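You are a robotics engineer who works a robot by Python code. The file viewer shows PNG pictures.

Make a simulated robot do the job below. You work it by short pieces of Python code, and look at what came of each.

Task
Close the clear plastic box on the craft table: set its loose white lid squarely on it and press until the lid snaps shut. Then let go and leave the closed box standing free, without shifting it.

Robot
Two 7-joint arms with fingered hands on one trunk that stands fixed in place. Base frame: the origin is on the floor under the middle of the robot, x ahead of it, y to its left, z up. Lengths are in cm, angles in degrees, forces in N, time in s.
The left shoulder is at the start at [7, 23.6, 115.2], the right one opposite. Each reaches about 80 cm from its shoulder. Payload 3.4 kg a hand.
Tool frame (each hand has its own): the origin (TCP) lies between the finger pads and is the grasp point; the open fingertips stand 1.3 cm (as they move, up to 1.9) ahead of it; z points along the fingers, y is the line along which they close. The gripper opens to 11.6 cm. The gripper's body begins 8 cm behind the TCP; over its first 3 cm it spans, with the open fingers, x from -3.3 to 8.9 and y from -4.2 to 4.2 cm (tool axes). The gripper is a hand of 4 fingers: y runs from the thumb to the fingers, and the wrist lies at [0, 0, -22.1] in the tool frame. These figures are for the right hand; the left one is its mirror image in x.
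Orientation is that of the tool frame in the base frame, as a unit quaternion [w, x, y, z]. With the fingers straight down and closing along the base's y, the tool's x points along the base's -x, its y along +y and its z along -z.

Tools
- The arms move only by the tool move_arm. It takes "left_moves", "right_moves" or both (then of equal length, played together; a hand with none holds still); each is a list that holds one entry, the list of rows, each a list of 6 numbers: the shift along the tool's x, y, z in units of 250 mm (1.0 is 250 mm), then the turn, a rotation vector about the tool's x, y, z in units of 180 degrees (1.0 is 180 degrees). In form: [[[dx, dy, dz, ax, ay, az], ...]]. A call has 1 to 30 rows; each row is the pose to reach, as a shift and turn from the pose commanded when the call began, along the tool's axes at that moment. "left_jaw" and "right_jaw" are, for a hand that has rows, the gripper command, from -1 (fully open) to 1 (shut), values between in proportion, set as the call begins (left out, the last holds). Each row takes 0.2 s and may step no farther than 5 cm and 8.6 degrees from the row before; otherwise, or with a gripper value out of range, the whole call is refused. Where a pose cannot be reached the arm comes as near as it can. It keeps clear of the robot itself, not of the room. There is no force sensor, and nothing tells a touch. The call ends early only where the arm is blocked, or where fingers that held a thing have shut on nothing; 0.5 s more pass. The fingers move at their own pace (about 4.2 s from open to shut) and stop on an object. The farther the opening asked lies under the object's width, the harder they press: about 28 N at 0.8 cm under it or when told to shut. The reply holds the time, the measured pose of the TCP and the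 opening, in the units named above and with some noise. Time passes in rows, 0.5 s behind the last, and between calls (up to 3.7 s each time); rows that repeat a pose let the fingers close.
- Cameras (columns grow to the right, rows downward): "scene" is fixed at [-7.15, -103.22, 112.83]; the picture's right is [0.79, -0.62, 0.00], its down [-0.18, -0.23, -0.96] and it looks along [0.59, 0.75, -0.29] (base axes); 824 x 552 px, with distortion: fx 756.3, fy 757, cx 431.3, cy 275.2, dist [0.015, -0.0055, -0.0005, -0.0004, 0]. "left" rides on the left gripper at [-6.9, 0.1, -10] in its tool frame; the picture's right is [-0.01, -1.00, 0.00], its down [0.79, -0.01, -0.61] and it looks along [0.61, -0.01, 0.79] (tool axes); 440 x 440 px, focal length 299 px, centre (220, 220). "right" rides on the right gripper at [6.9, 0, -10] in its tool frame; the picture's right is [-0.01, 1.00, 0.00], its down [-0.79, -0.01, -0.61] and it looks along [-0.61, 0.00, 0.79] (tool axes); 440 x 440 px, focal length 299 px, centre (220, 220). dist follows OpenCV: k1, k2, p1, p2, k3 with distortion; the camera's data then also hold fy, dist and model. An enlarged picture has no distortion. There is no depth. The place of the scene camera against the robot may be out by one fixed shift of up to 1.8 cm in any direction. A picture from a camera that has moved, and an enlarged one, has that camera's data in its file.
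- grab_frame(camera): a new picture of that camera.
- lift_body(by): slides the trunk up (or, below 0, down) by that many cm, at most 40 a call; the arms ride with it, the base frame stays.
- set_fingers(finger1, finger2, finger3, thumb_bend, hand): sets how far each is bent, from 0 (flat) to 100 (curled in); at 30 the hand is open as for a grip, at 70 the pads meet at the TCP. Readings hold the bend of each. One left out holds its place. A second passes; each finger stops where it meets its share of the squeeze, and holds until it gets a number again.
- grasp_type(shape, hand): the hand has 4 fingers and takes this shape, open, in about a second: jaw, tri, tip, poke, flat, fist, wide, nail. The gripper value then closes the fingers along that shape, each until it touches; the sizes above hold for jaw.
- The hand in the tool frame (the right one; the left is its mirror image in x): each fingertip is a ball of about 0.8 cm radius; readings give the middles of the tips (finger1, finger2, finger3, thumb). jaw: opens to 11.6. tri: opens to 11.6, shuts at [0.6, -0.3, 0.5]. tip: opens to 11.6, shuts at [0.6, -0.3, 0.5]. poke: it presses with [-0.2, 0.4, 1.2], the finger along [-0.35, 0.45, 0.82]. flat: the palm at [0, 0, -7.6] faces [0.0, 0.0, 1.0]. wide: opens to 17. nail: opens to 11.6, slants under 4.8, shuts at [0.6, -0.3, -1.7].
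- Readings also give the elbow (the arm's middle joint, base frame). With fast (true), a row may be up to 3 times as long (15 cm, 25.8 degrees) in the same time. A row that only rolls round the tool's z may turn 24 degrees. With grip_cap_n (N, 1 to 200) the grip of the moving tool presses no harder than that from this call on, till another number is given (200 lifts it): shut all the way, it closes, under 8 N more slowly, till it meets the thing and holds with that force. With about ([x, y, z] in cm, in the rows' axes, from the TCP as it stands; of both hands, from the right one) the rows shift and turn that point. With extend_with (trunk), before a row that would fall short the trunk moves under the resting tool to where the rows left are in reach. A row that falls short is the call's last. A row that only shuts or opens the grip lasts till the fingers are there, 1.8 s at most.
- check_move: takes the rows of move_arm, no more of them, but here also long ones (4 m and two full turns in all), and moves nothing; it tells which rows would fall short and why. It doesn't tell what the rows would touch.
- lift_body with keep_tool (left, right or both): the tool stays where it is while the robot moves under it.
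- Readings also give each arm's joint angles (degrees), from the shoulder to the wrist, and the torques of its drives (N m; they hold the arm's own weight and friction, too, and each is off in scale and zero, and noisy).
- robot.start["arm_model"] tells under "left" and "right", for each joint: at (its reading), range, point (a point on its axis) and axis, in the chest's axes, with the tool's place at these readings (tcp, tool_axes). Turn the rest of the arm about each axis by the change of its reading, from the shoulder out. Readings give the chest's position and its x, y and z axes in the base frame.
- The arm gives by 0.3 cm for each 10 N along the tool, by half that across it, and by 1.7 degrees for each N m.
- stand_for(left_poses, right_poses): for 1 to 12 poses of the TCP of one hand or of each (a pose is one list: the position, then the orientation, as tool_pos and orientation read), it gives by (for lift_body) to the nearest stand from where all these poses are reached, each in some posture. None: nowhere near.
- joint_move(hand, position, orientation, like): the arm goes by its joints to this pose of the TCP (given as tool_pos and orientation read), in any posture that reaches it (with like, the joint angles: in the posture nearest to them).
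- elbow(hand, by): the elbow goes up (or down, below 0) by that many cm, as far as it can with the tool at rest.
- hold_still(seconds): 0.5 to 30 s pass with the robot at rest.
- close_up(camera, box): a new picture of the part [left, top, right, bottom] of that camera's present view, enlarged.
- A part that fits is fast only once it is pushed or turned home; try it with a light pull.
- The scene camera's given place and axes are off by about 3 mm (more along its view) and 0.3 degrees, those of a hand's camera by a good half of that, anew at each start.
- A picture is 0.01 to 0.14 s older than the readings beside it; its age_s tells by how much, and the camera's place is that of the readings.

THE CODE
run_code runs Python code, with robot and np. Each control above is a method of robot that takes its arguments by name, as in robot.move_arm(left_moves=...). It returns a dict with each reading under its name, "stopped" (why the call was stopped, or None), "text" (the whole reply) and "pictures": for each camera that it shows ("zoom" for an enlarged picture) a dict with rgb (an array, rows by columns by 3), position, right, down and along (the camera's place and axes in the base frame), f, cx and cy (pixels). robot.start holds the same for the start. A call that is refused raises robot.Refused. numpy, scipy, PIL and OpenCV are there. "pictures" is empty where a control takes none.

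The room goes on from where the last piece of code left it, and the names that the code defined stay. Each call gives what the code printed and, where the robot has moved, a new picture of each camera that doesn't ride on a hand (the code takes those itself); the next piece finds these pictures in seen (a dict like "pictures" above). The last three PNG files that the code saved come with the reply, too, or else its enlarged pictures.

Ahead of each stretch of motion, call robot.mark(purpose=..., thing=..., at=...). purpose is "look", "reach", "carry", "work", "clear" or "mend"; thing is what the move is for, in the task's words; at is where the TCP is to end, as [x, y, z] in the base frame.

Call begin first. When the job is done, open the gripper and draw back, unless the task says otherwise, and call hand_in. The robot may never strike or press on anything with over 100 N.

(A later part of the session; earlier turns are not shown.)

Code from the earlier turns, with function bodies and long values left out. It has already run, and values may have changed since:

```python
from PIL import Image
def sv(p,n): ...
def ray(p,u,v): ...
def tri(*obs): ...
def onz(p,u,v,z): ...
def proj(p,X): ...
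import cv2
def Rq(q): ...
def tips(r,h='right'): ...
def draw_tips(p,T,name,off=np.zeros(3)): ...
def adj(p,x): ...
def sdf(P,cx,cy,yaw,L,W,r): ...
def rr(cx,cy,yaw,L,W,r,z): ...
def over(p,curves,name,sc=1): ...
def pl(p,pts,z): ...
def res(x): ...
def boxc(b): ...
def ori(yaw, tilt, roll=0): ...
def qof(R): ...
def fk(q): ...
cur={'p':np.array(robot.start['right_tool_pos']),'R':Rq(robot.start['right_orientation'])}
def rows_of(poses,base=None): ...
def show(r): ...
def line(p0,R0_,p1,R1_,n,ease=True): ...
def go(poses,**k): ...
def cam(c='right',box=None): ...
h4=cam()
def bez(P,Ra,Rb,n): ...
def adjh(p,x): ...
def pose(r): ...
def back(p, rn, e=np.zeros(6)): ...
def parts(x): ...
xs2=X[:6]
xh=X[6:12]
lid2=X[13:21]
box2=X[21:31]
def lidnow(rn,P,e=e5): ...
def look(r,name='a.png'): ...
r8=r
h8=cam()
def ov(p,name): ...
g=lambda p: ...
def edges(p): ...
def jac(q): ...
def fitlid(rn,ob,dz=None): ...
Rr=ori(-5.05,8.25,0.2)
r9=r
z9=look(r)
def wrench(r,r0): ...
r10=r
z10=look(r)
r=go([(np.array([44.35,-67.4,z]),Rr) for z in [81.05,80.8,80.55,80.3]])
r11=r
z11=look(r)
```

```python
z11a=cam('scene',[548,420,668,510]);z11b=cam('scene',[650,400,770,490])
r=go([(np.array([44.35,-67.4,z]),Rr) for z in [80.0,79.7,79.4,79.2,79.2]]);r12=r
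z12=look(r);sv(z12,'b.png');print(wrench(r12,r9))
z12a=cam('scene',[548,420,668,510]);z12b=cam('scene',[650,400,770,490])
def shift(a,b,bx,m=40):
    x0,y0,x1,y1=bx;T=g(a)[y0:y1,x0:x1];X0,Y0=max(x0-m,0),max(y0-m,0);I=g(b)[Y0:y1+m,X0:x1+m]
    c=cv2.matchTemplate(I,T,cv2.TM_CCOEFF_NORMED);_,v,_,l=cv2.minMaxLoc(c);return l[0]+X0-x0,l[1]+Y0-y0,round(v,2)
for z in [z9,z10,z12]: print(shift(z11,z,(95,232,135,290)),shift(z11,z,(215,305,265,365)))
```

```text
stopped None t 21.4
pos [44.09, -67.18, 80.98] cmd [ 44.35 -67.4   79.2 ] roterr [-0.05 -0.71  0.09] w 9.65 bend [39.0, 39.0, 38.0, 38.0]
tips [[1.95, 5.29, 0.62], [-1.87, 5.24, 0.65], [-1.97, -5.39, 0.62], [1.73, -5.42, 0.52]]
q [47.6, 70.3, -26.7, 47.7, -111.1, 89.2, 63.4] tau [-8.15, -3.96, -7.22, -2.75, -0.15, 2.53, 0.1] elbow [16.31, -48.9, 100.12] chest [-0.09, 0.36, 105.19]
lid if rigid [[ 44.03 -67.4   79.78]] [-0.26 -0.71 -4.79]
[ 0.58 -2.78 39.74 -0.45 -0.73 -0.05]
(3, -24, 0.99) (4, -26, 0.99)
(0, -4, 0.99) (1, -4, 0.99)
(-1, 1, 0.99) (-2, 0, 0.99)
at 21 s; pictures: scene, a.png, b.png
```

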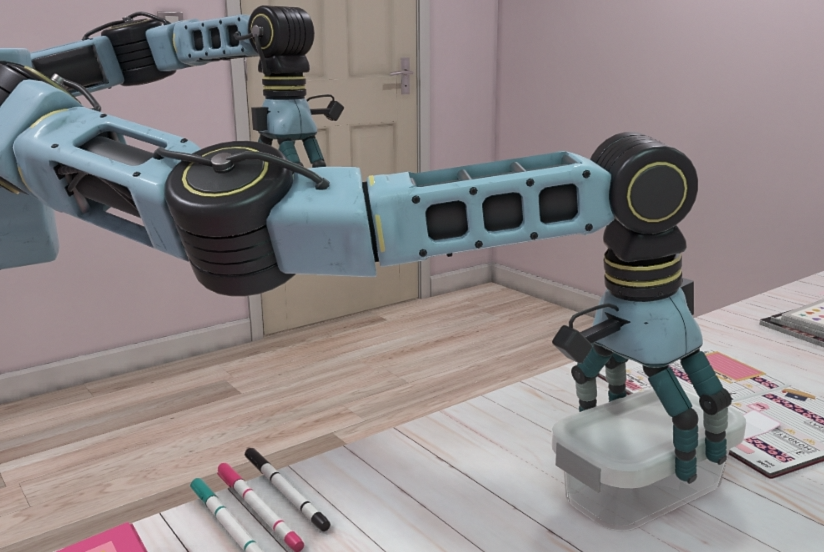

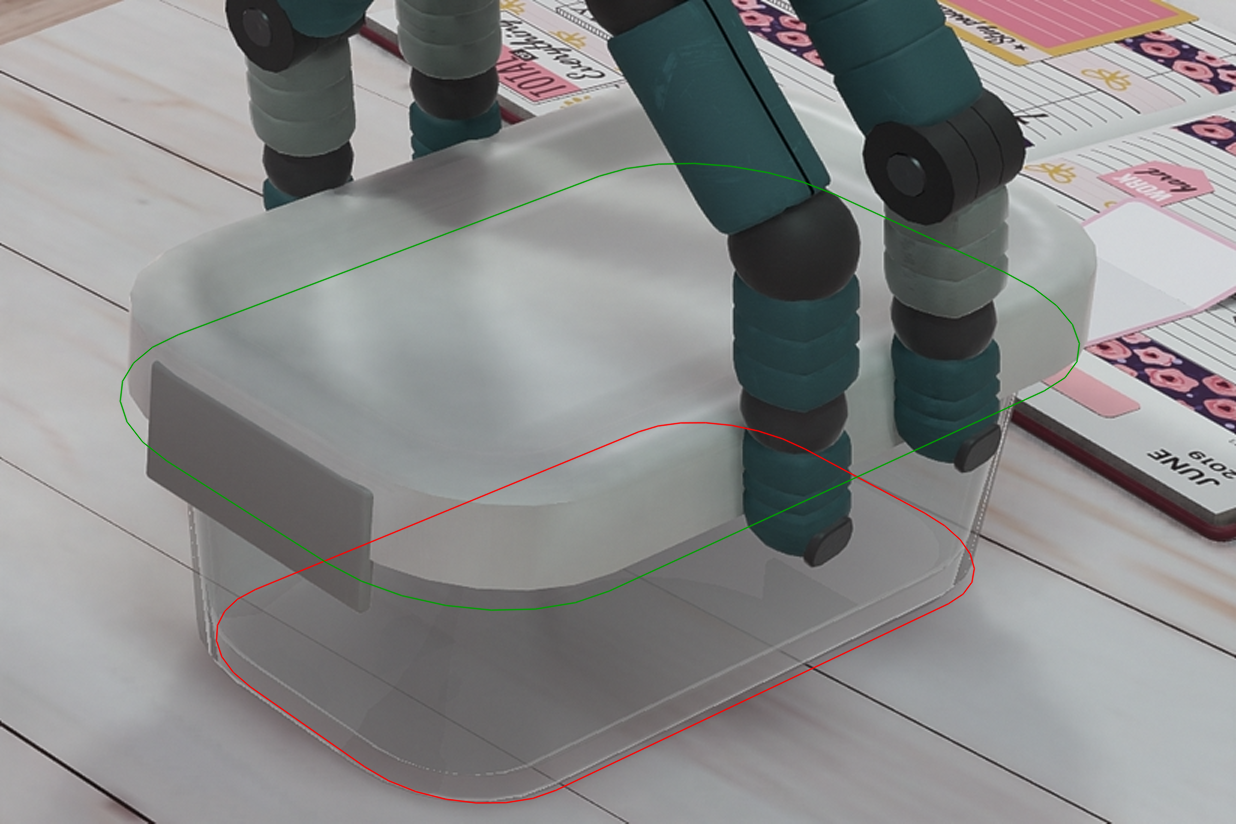

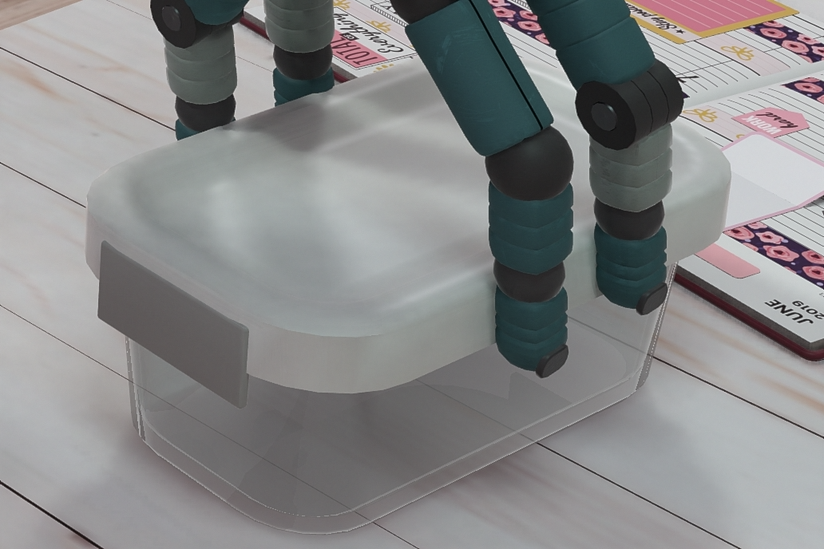

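```python
robot.mark(purpose='work',thing='white lid',at=[44.35,-67.4,81.55])
r=go([(np.array([44.35,-67.42,z]),Rr) for z in [79.8,80.4,80.9,81.25,81.55]]);r13=r
z13=look(r);sv(z13,'b.png');print(wrench(r13,r9))
for z in [z12,z13]: print(shift(z11,z,(95,232,135,290)),shift(z11,z,(215,305,265,365)),shift(z11,z,(250,490,400,540),25),shift(z11,z,(615,350,660,410),25))
```

```text
stopped None t 22.7
pos [44.3, -67.31, 81.6] cmd [ 44.35 -67.42  81.55] roterr [-0.03 -0.03  0.2 ] w 9.64 bend [39.0, 39.0, 38.0, 38.0]
tips [[1.95, 5.29, 0.62], [-1.87, 5.24, 0.65], [-1.97, -5.39, 0.62], [1.97, -5.39, 0.46]]
q [48.4, 71.2, -26.8, 49.3, -111.2, 90.9, 64.3] tau [8.26, 8.29, 3.5, 2.31, -0.13, -0.19, 0.06] elbow [16.24, -49.08, 100.49] chest [0.31, -0.18, 105.2]
lid if rigid [[ 44.22 -67.53  80.4 ]] [-0.27 -0.02 -4.68]
[-0.87  0.25  0.05  0.13 -0.07  0.  ]
(-1, 1, 0.99) (-2, 0, 0.99) (0, 0, 0.96) (-1, 0, 0.95)
(6, -14, 0.99) (7, -15, 0.99) (10, 6, 0.84) (4, 2, 0.73)
at 23 s; pictures: scene, a.png, b.png
```

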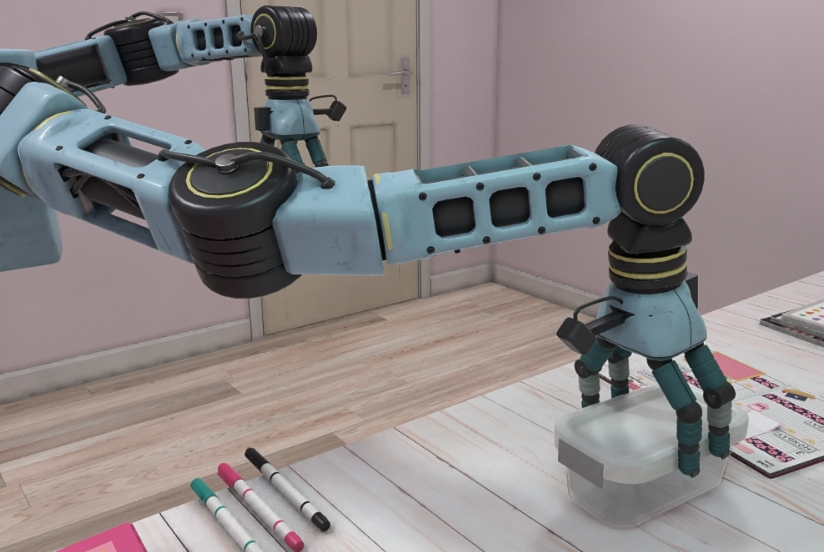

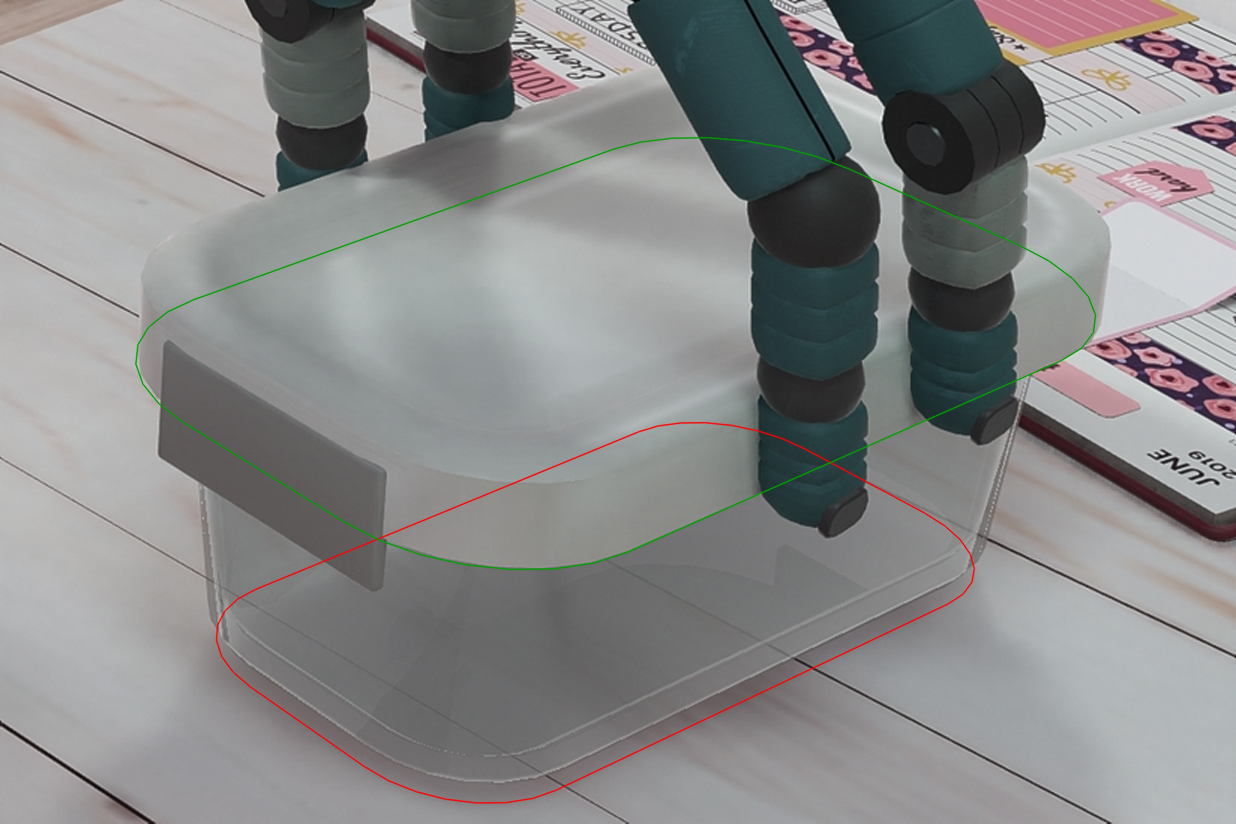

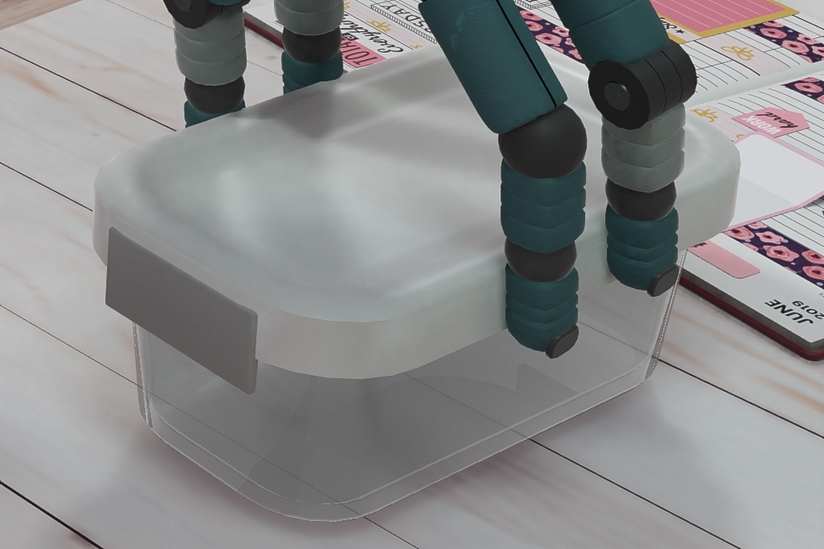

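```python
z13b=cam('scene',[650,410,770,500]);sv(z13b,'a.png')
h13=cam()
im=np.dstack([edges(h8),edges(h13),edges(h13)]).astype(np.uint8)
Image.fromarray(np.hstack([cv2.resize(h8['rgb'],None,fx=1.6,fy=1.6),cv2.resize(h13['rgb'],None,fx=1.6,fy=1.6)])).save('b.png')
e13=np.roll(edges(z13),(14,-8),(0,1))
Image.fromarray(cv2.resize(np.dstack([edges(z12),e13,e13]).astype(np.uint8),None,fx=1.5,fy=1.5)).save('c.png')
def gap(h,rows):
    a=h['rgb'].astype(float);o=[]
    for r0,r1 in rows:
        dark=(a[r0:r1,:,0]<55)
        l=max(np.where(dark[:,:220])[1]);rr_=220+min(np.where(dark[:,220:])[1]);o.append((int(l),int(rr_)))
    return o
for h in [h4,h8,h13]: print(gap(h,[(160,190),(230,260)]))
```

```text
[(88, 357), (116, 330)]
[(89, 359), (117, 331)]
[(85, 357), (114, 329)]
at 23 s; pictures: a.png, b.png, c.png
```

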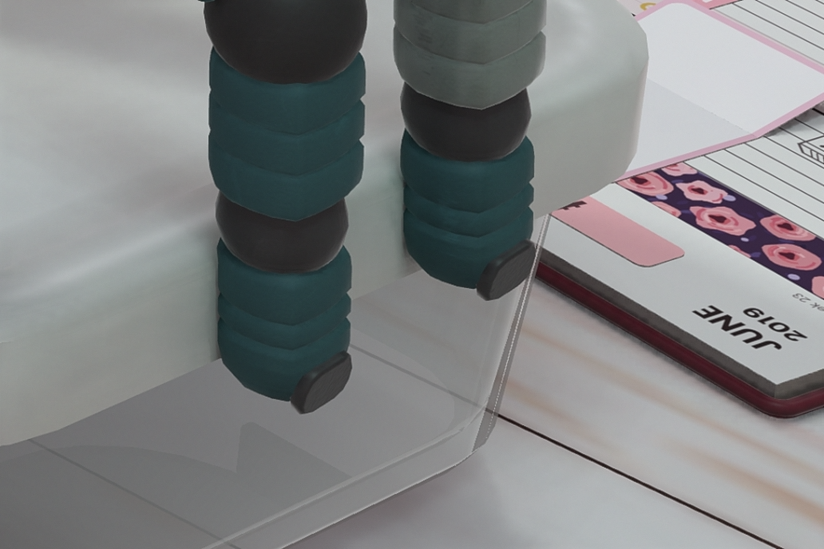

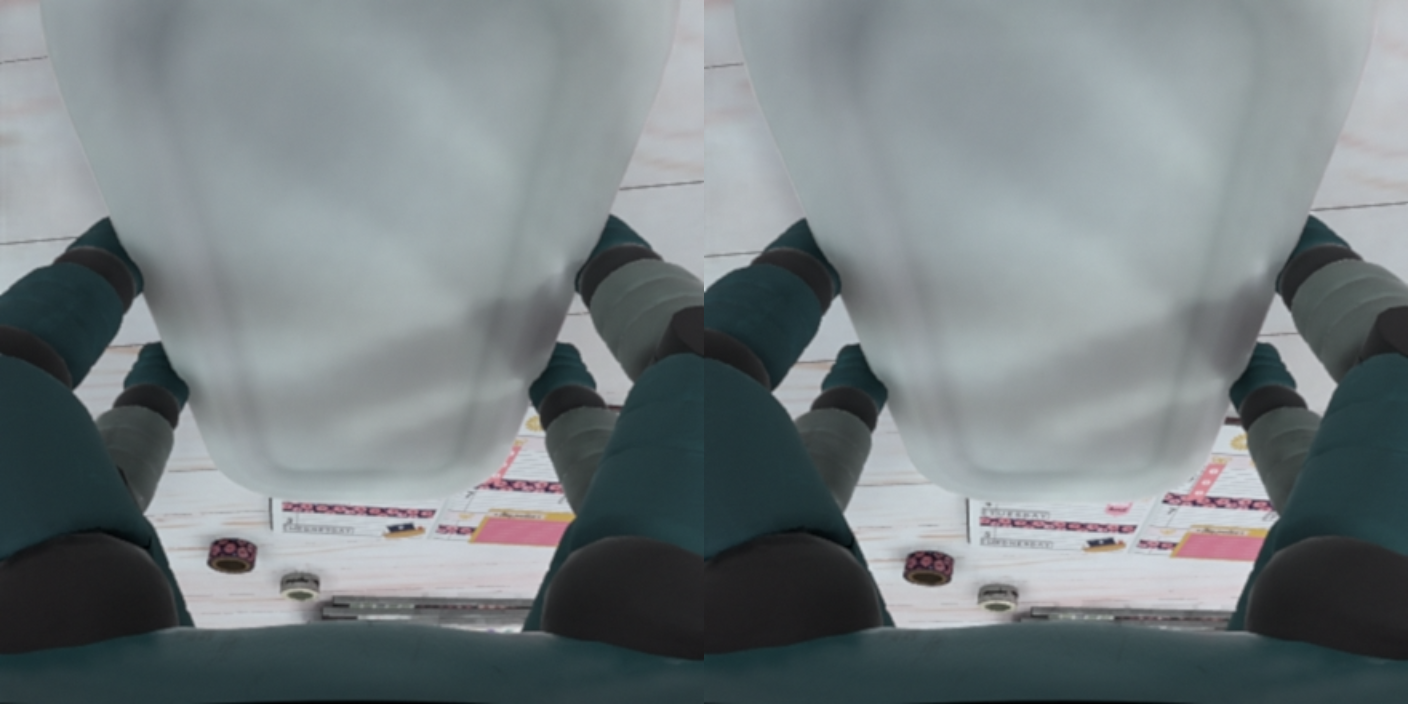

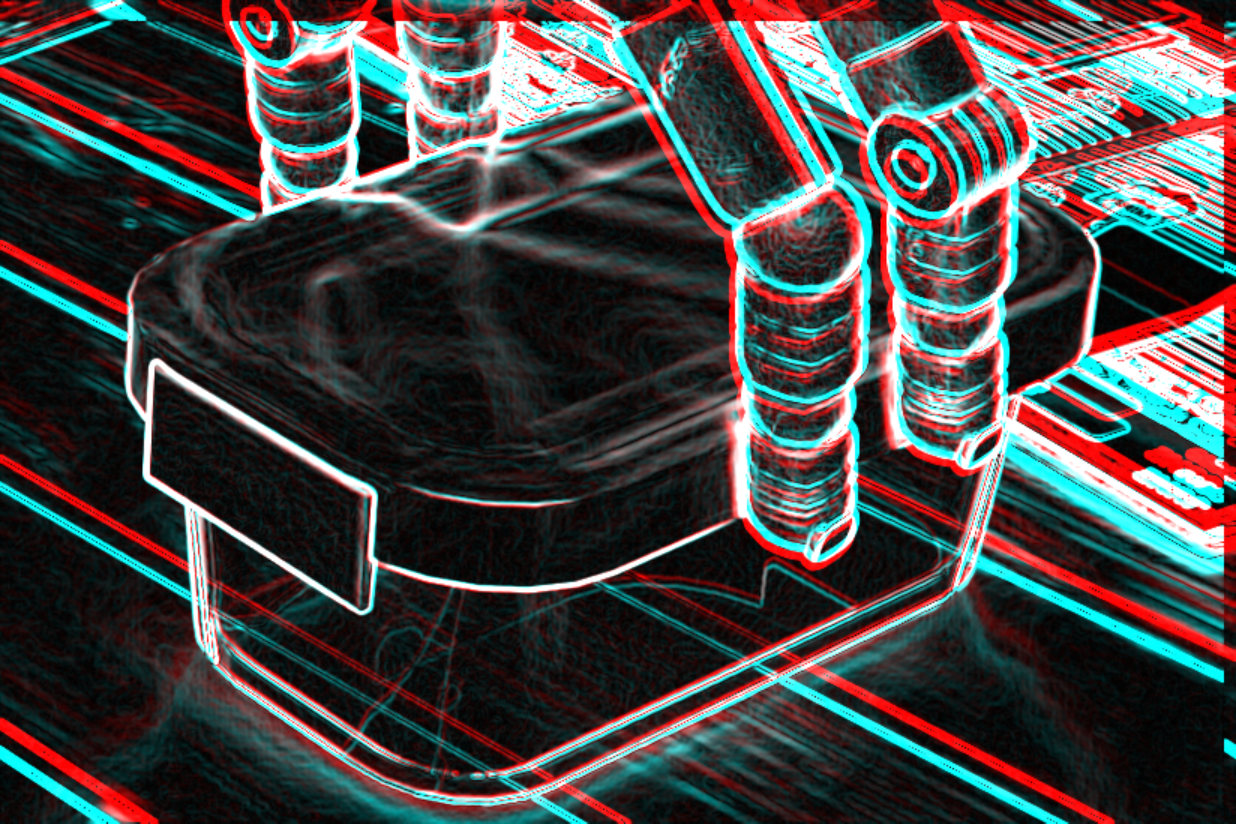

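```python
robot.mark(purpose='carry',thing='closed box',at=[44.35,-67.42,81.1])
r=go([(np.array([44.35,-67.42,z]),Rr) for z in [81.3,81.05]])
robot.mark(purpose='clear',thing='closed box',at=[40,-61,95])
r=go([(cur['p'],Rr)],right_jaw=-1)
z14=cam('scene',[535,370,765,535]);sv(z14,'a.png')
if r['right_gripper_width']>11.2:
    p0=cur['p'].copy();p1=np.array([40,-61,95.])
    r=go(bez([p0,p0+[0,0,9],p1+[2.5,-4,-3],p1],Rr,Rr,10))
    z15=cam('scene',[535,370,765,535]);over(adj(z15,xs2),boxc(box2)[2:]+[rr(*box2[:3],*lid2[3:6],80.1)],'b.png',1.5)
    h15=cam();over(adjh(h15,xh),[rr(*box2[:3],*lid2[3:6],81.56)],'c.png',2)
    for z in [z14,z15]: print(shift(z11,z,(95,232,135,290)),shift(z11,z,(215,305,265,365)),shift(z11,z,(250,490,400,540),8))
```

```text
stopped None t 23.5
pos [44.29, -67.34, 81.09] cmd [ 44.35 -67.42  81.05] roterr [-0.03 -0.14  0.21] w 9.64 bend [39.0, 39.0, 38.0, 38.0]
tips [[1.95, 5.29, 0.62], [-1.87, 5.24, 0.65], [-1.97, -5.39, 0.62], [1.97, -5.39, 0.46]]
q [47.6, 71.2, -26.8, 49.3, -110.8, 90.2, 64.3] tau [7.77, 7.35, 2.89, 1.9, -0.13, 0.04, 0.01] elbow [15.99, -49.22, 100.25] chest [0.3, -0.18, 105.21]
stopped None t 24.7
pos [44.28, -67.46, 81.2] cmd [ 44.35 -67.42  81.05] roterr [-0.03 -0.03  0.2 ] w 11.58 bend [30.0, 31.0, 30.0, 25.0]
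tips [[1.93, 6.56, 0.53], [-1.95, 6.48, 0.47], [-1.86, -6.61, 0.55], [1.89, -6.56, 0.5]]
q [47.5, 71.2, -26.8, 49.3, -110.8, 90.2, 64.3] tau [7.84, 8.58, 3.37, 2.03, -0.12, -0.07, 0.04] elbow [15.99, -49.22, 100.25] chest [0.32, -0.19, 105.21]
stopped None t 27.2
pos [39.91, -60.85, 95.05] cmd [ 40. -61.  95.] roterr [-0.03 -0.14  0.21] w 11.58 bend [30.0, 31.0, 30.0, 25.0]
tips [[1.93, 6.56, 0.53], [-1.95, 6.48, 0.47], [-1.86, -6.61, 0.55], [1.89, -6.56, 0.5]]
q [45.2, 90.8, -24.0, 77.9, -93.2, 102.3, 81.8] tau [5.22, 8.75, 4.75, 0.43, -0.07, -0.1, 0.03] elbow [9.26, -51.03, 106.61] chest [0.29, -0.18, 105.21]
(4, 1, 0.99) (5, 2, 1.0) (4, 2, 0.94)
(4, 2, 0.97) (5, 2, 0.97) (4, 2, 0.88)
at 27 s; pictures: scene, a.png, b.png, c.png
```

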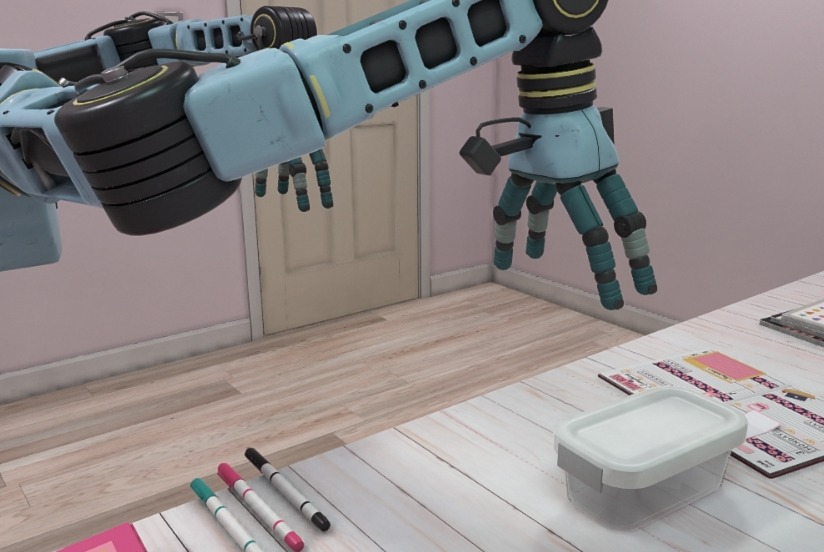

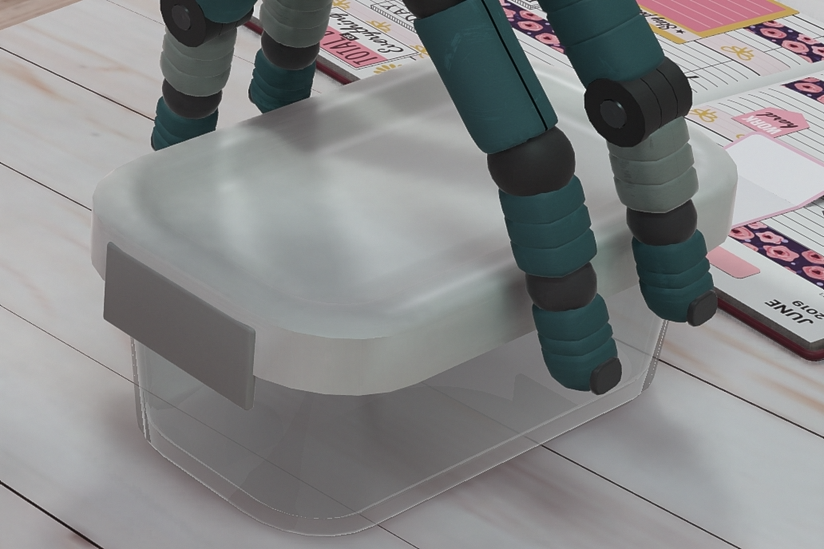

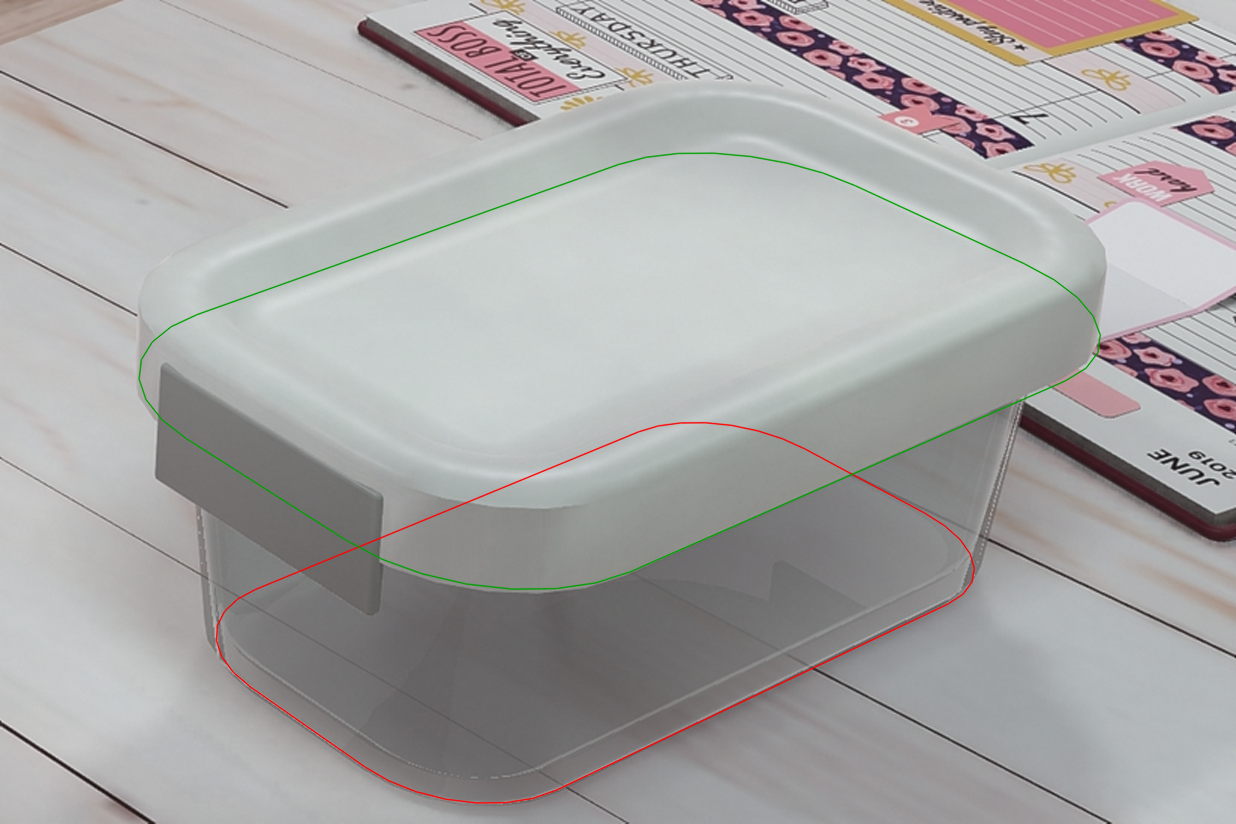

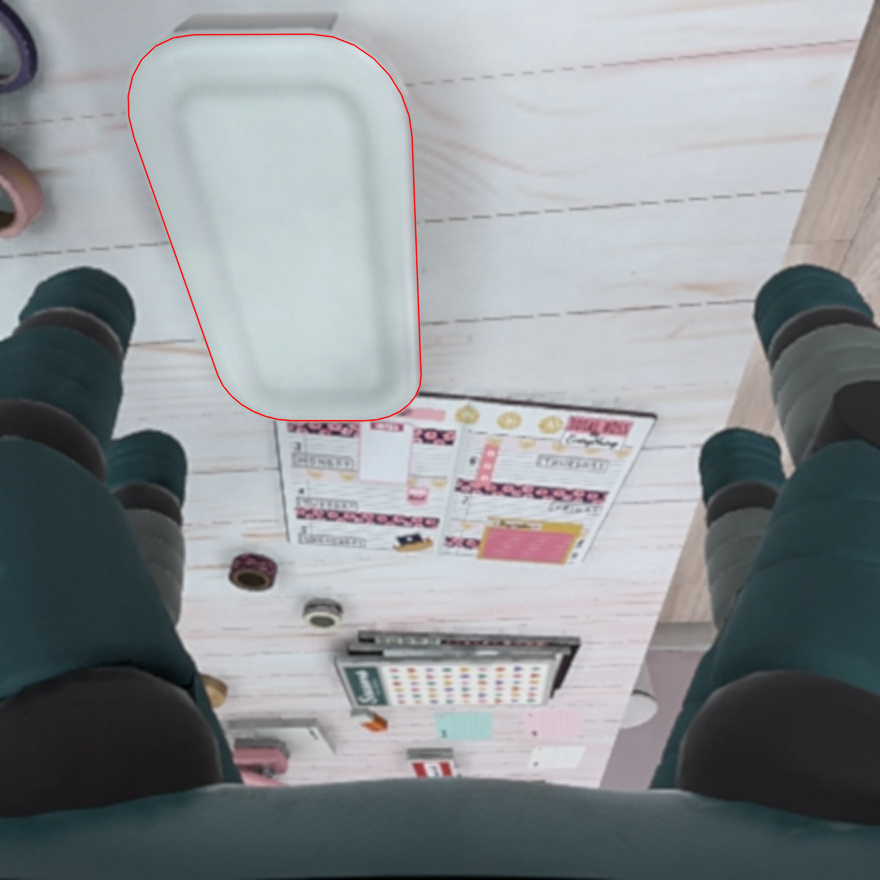

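Request:
hand_in()

```text
Handed in.
```

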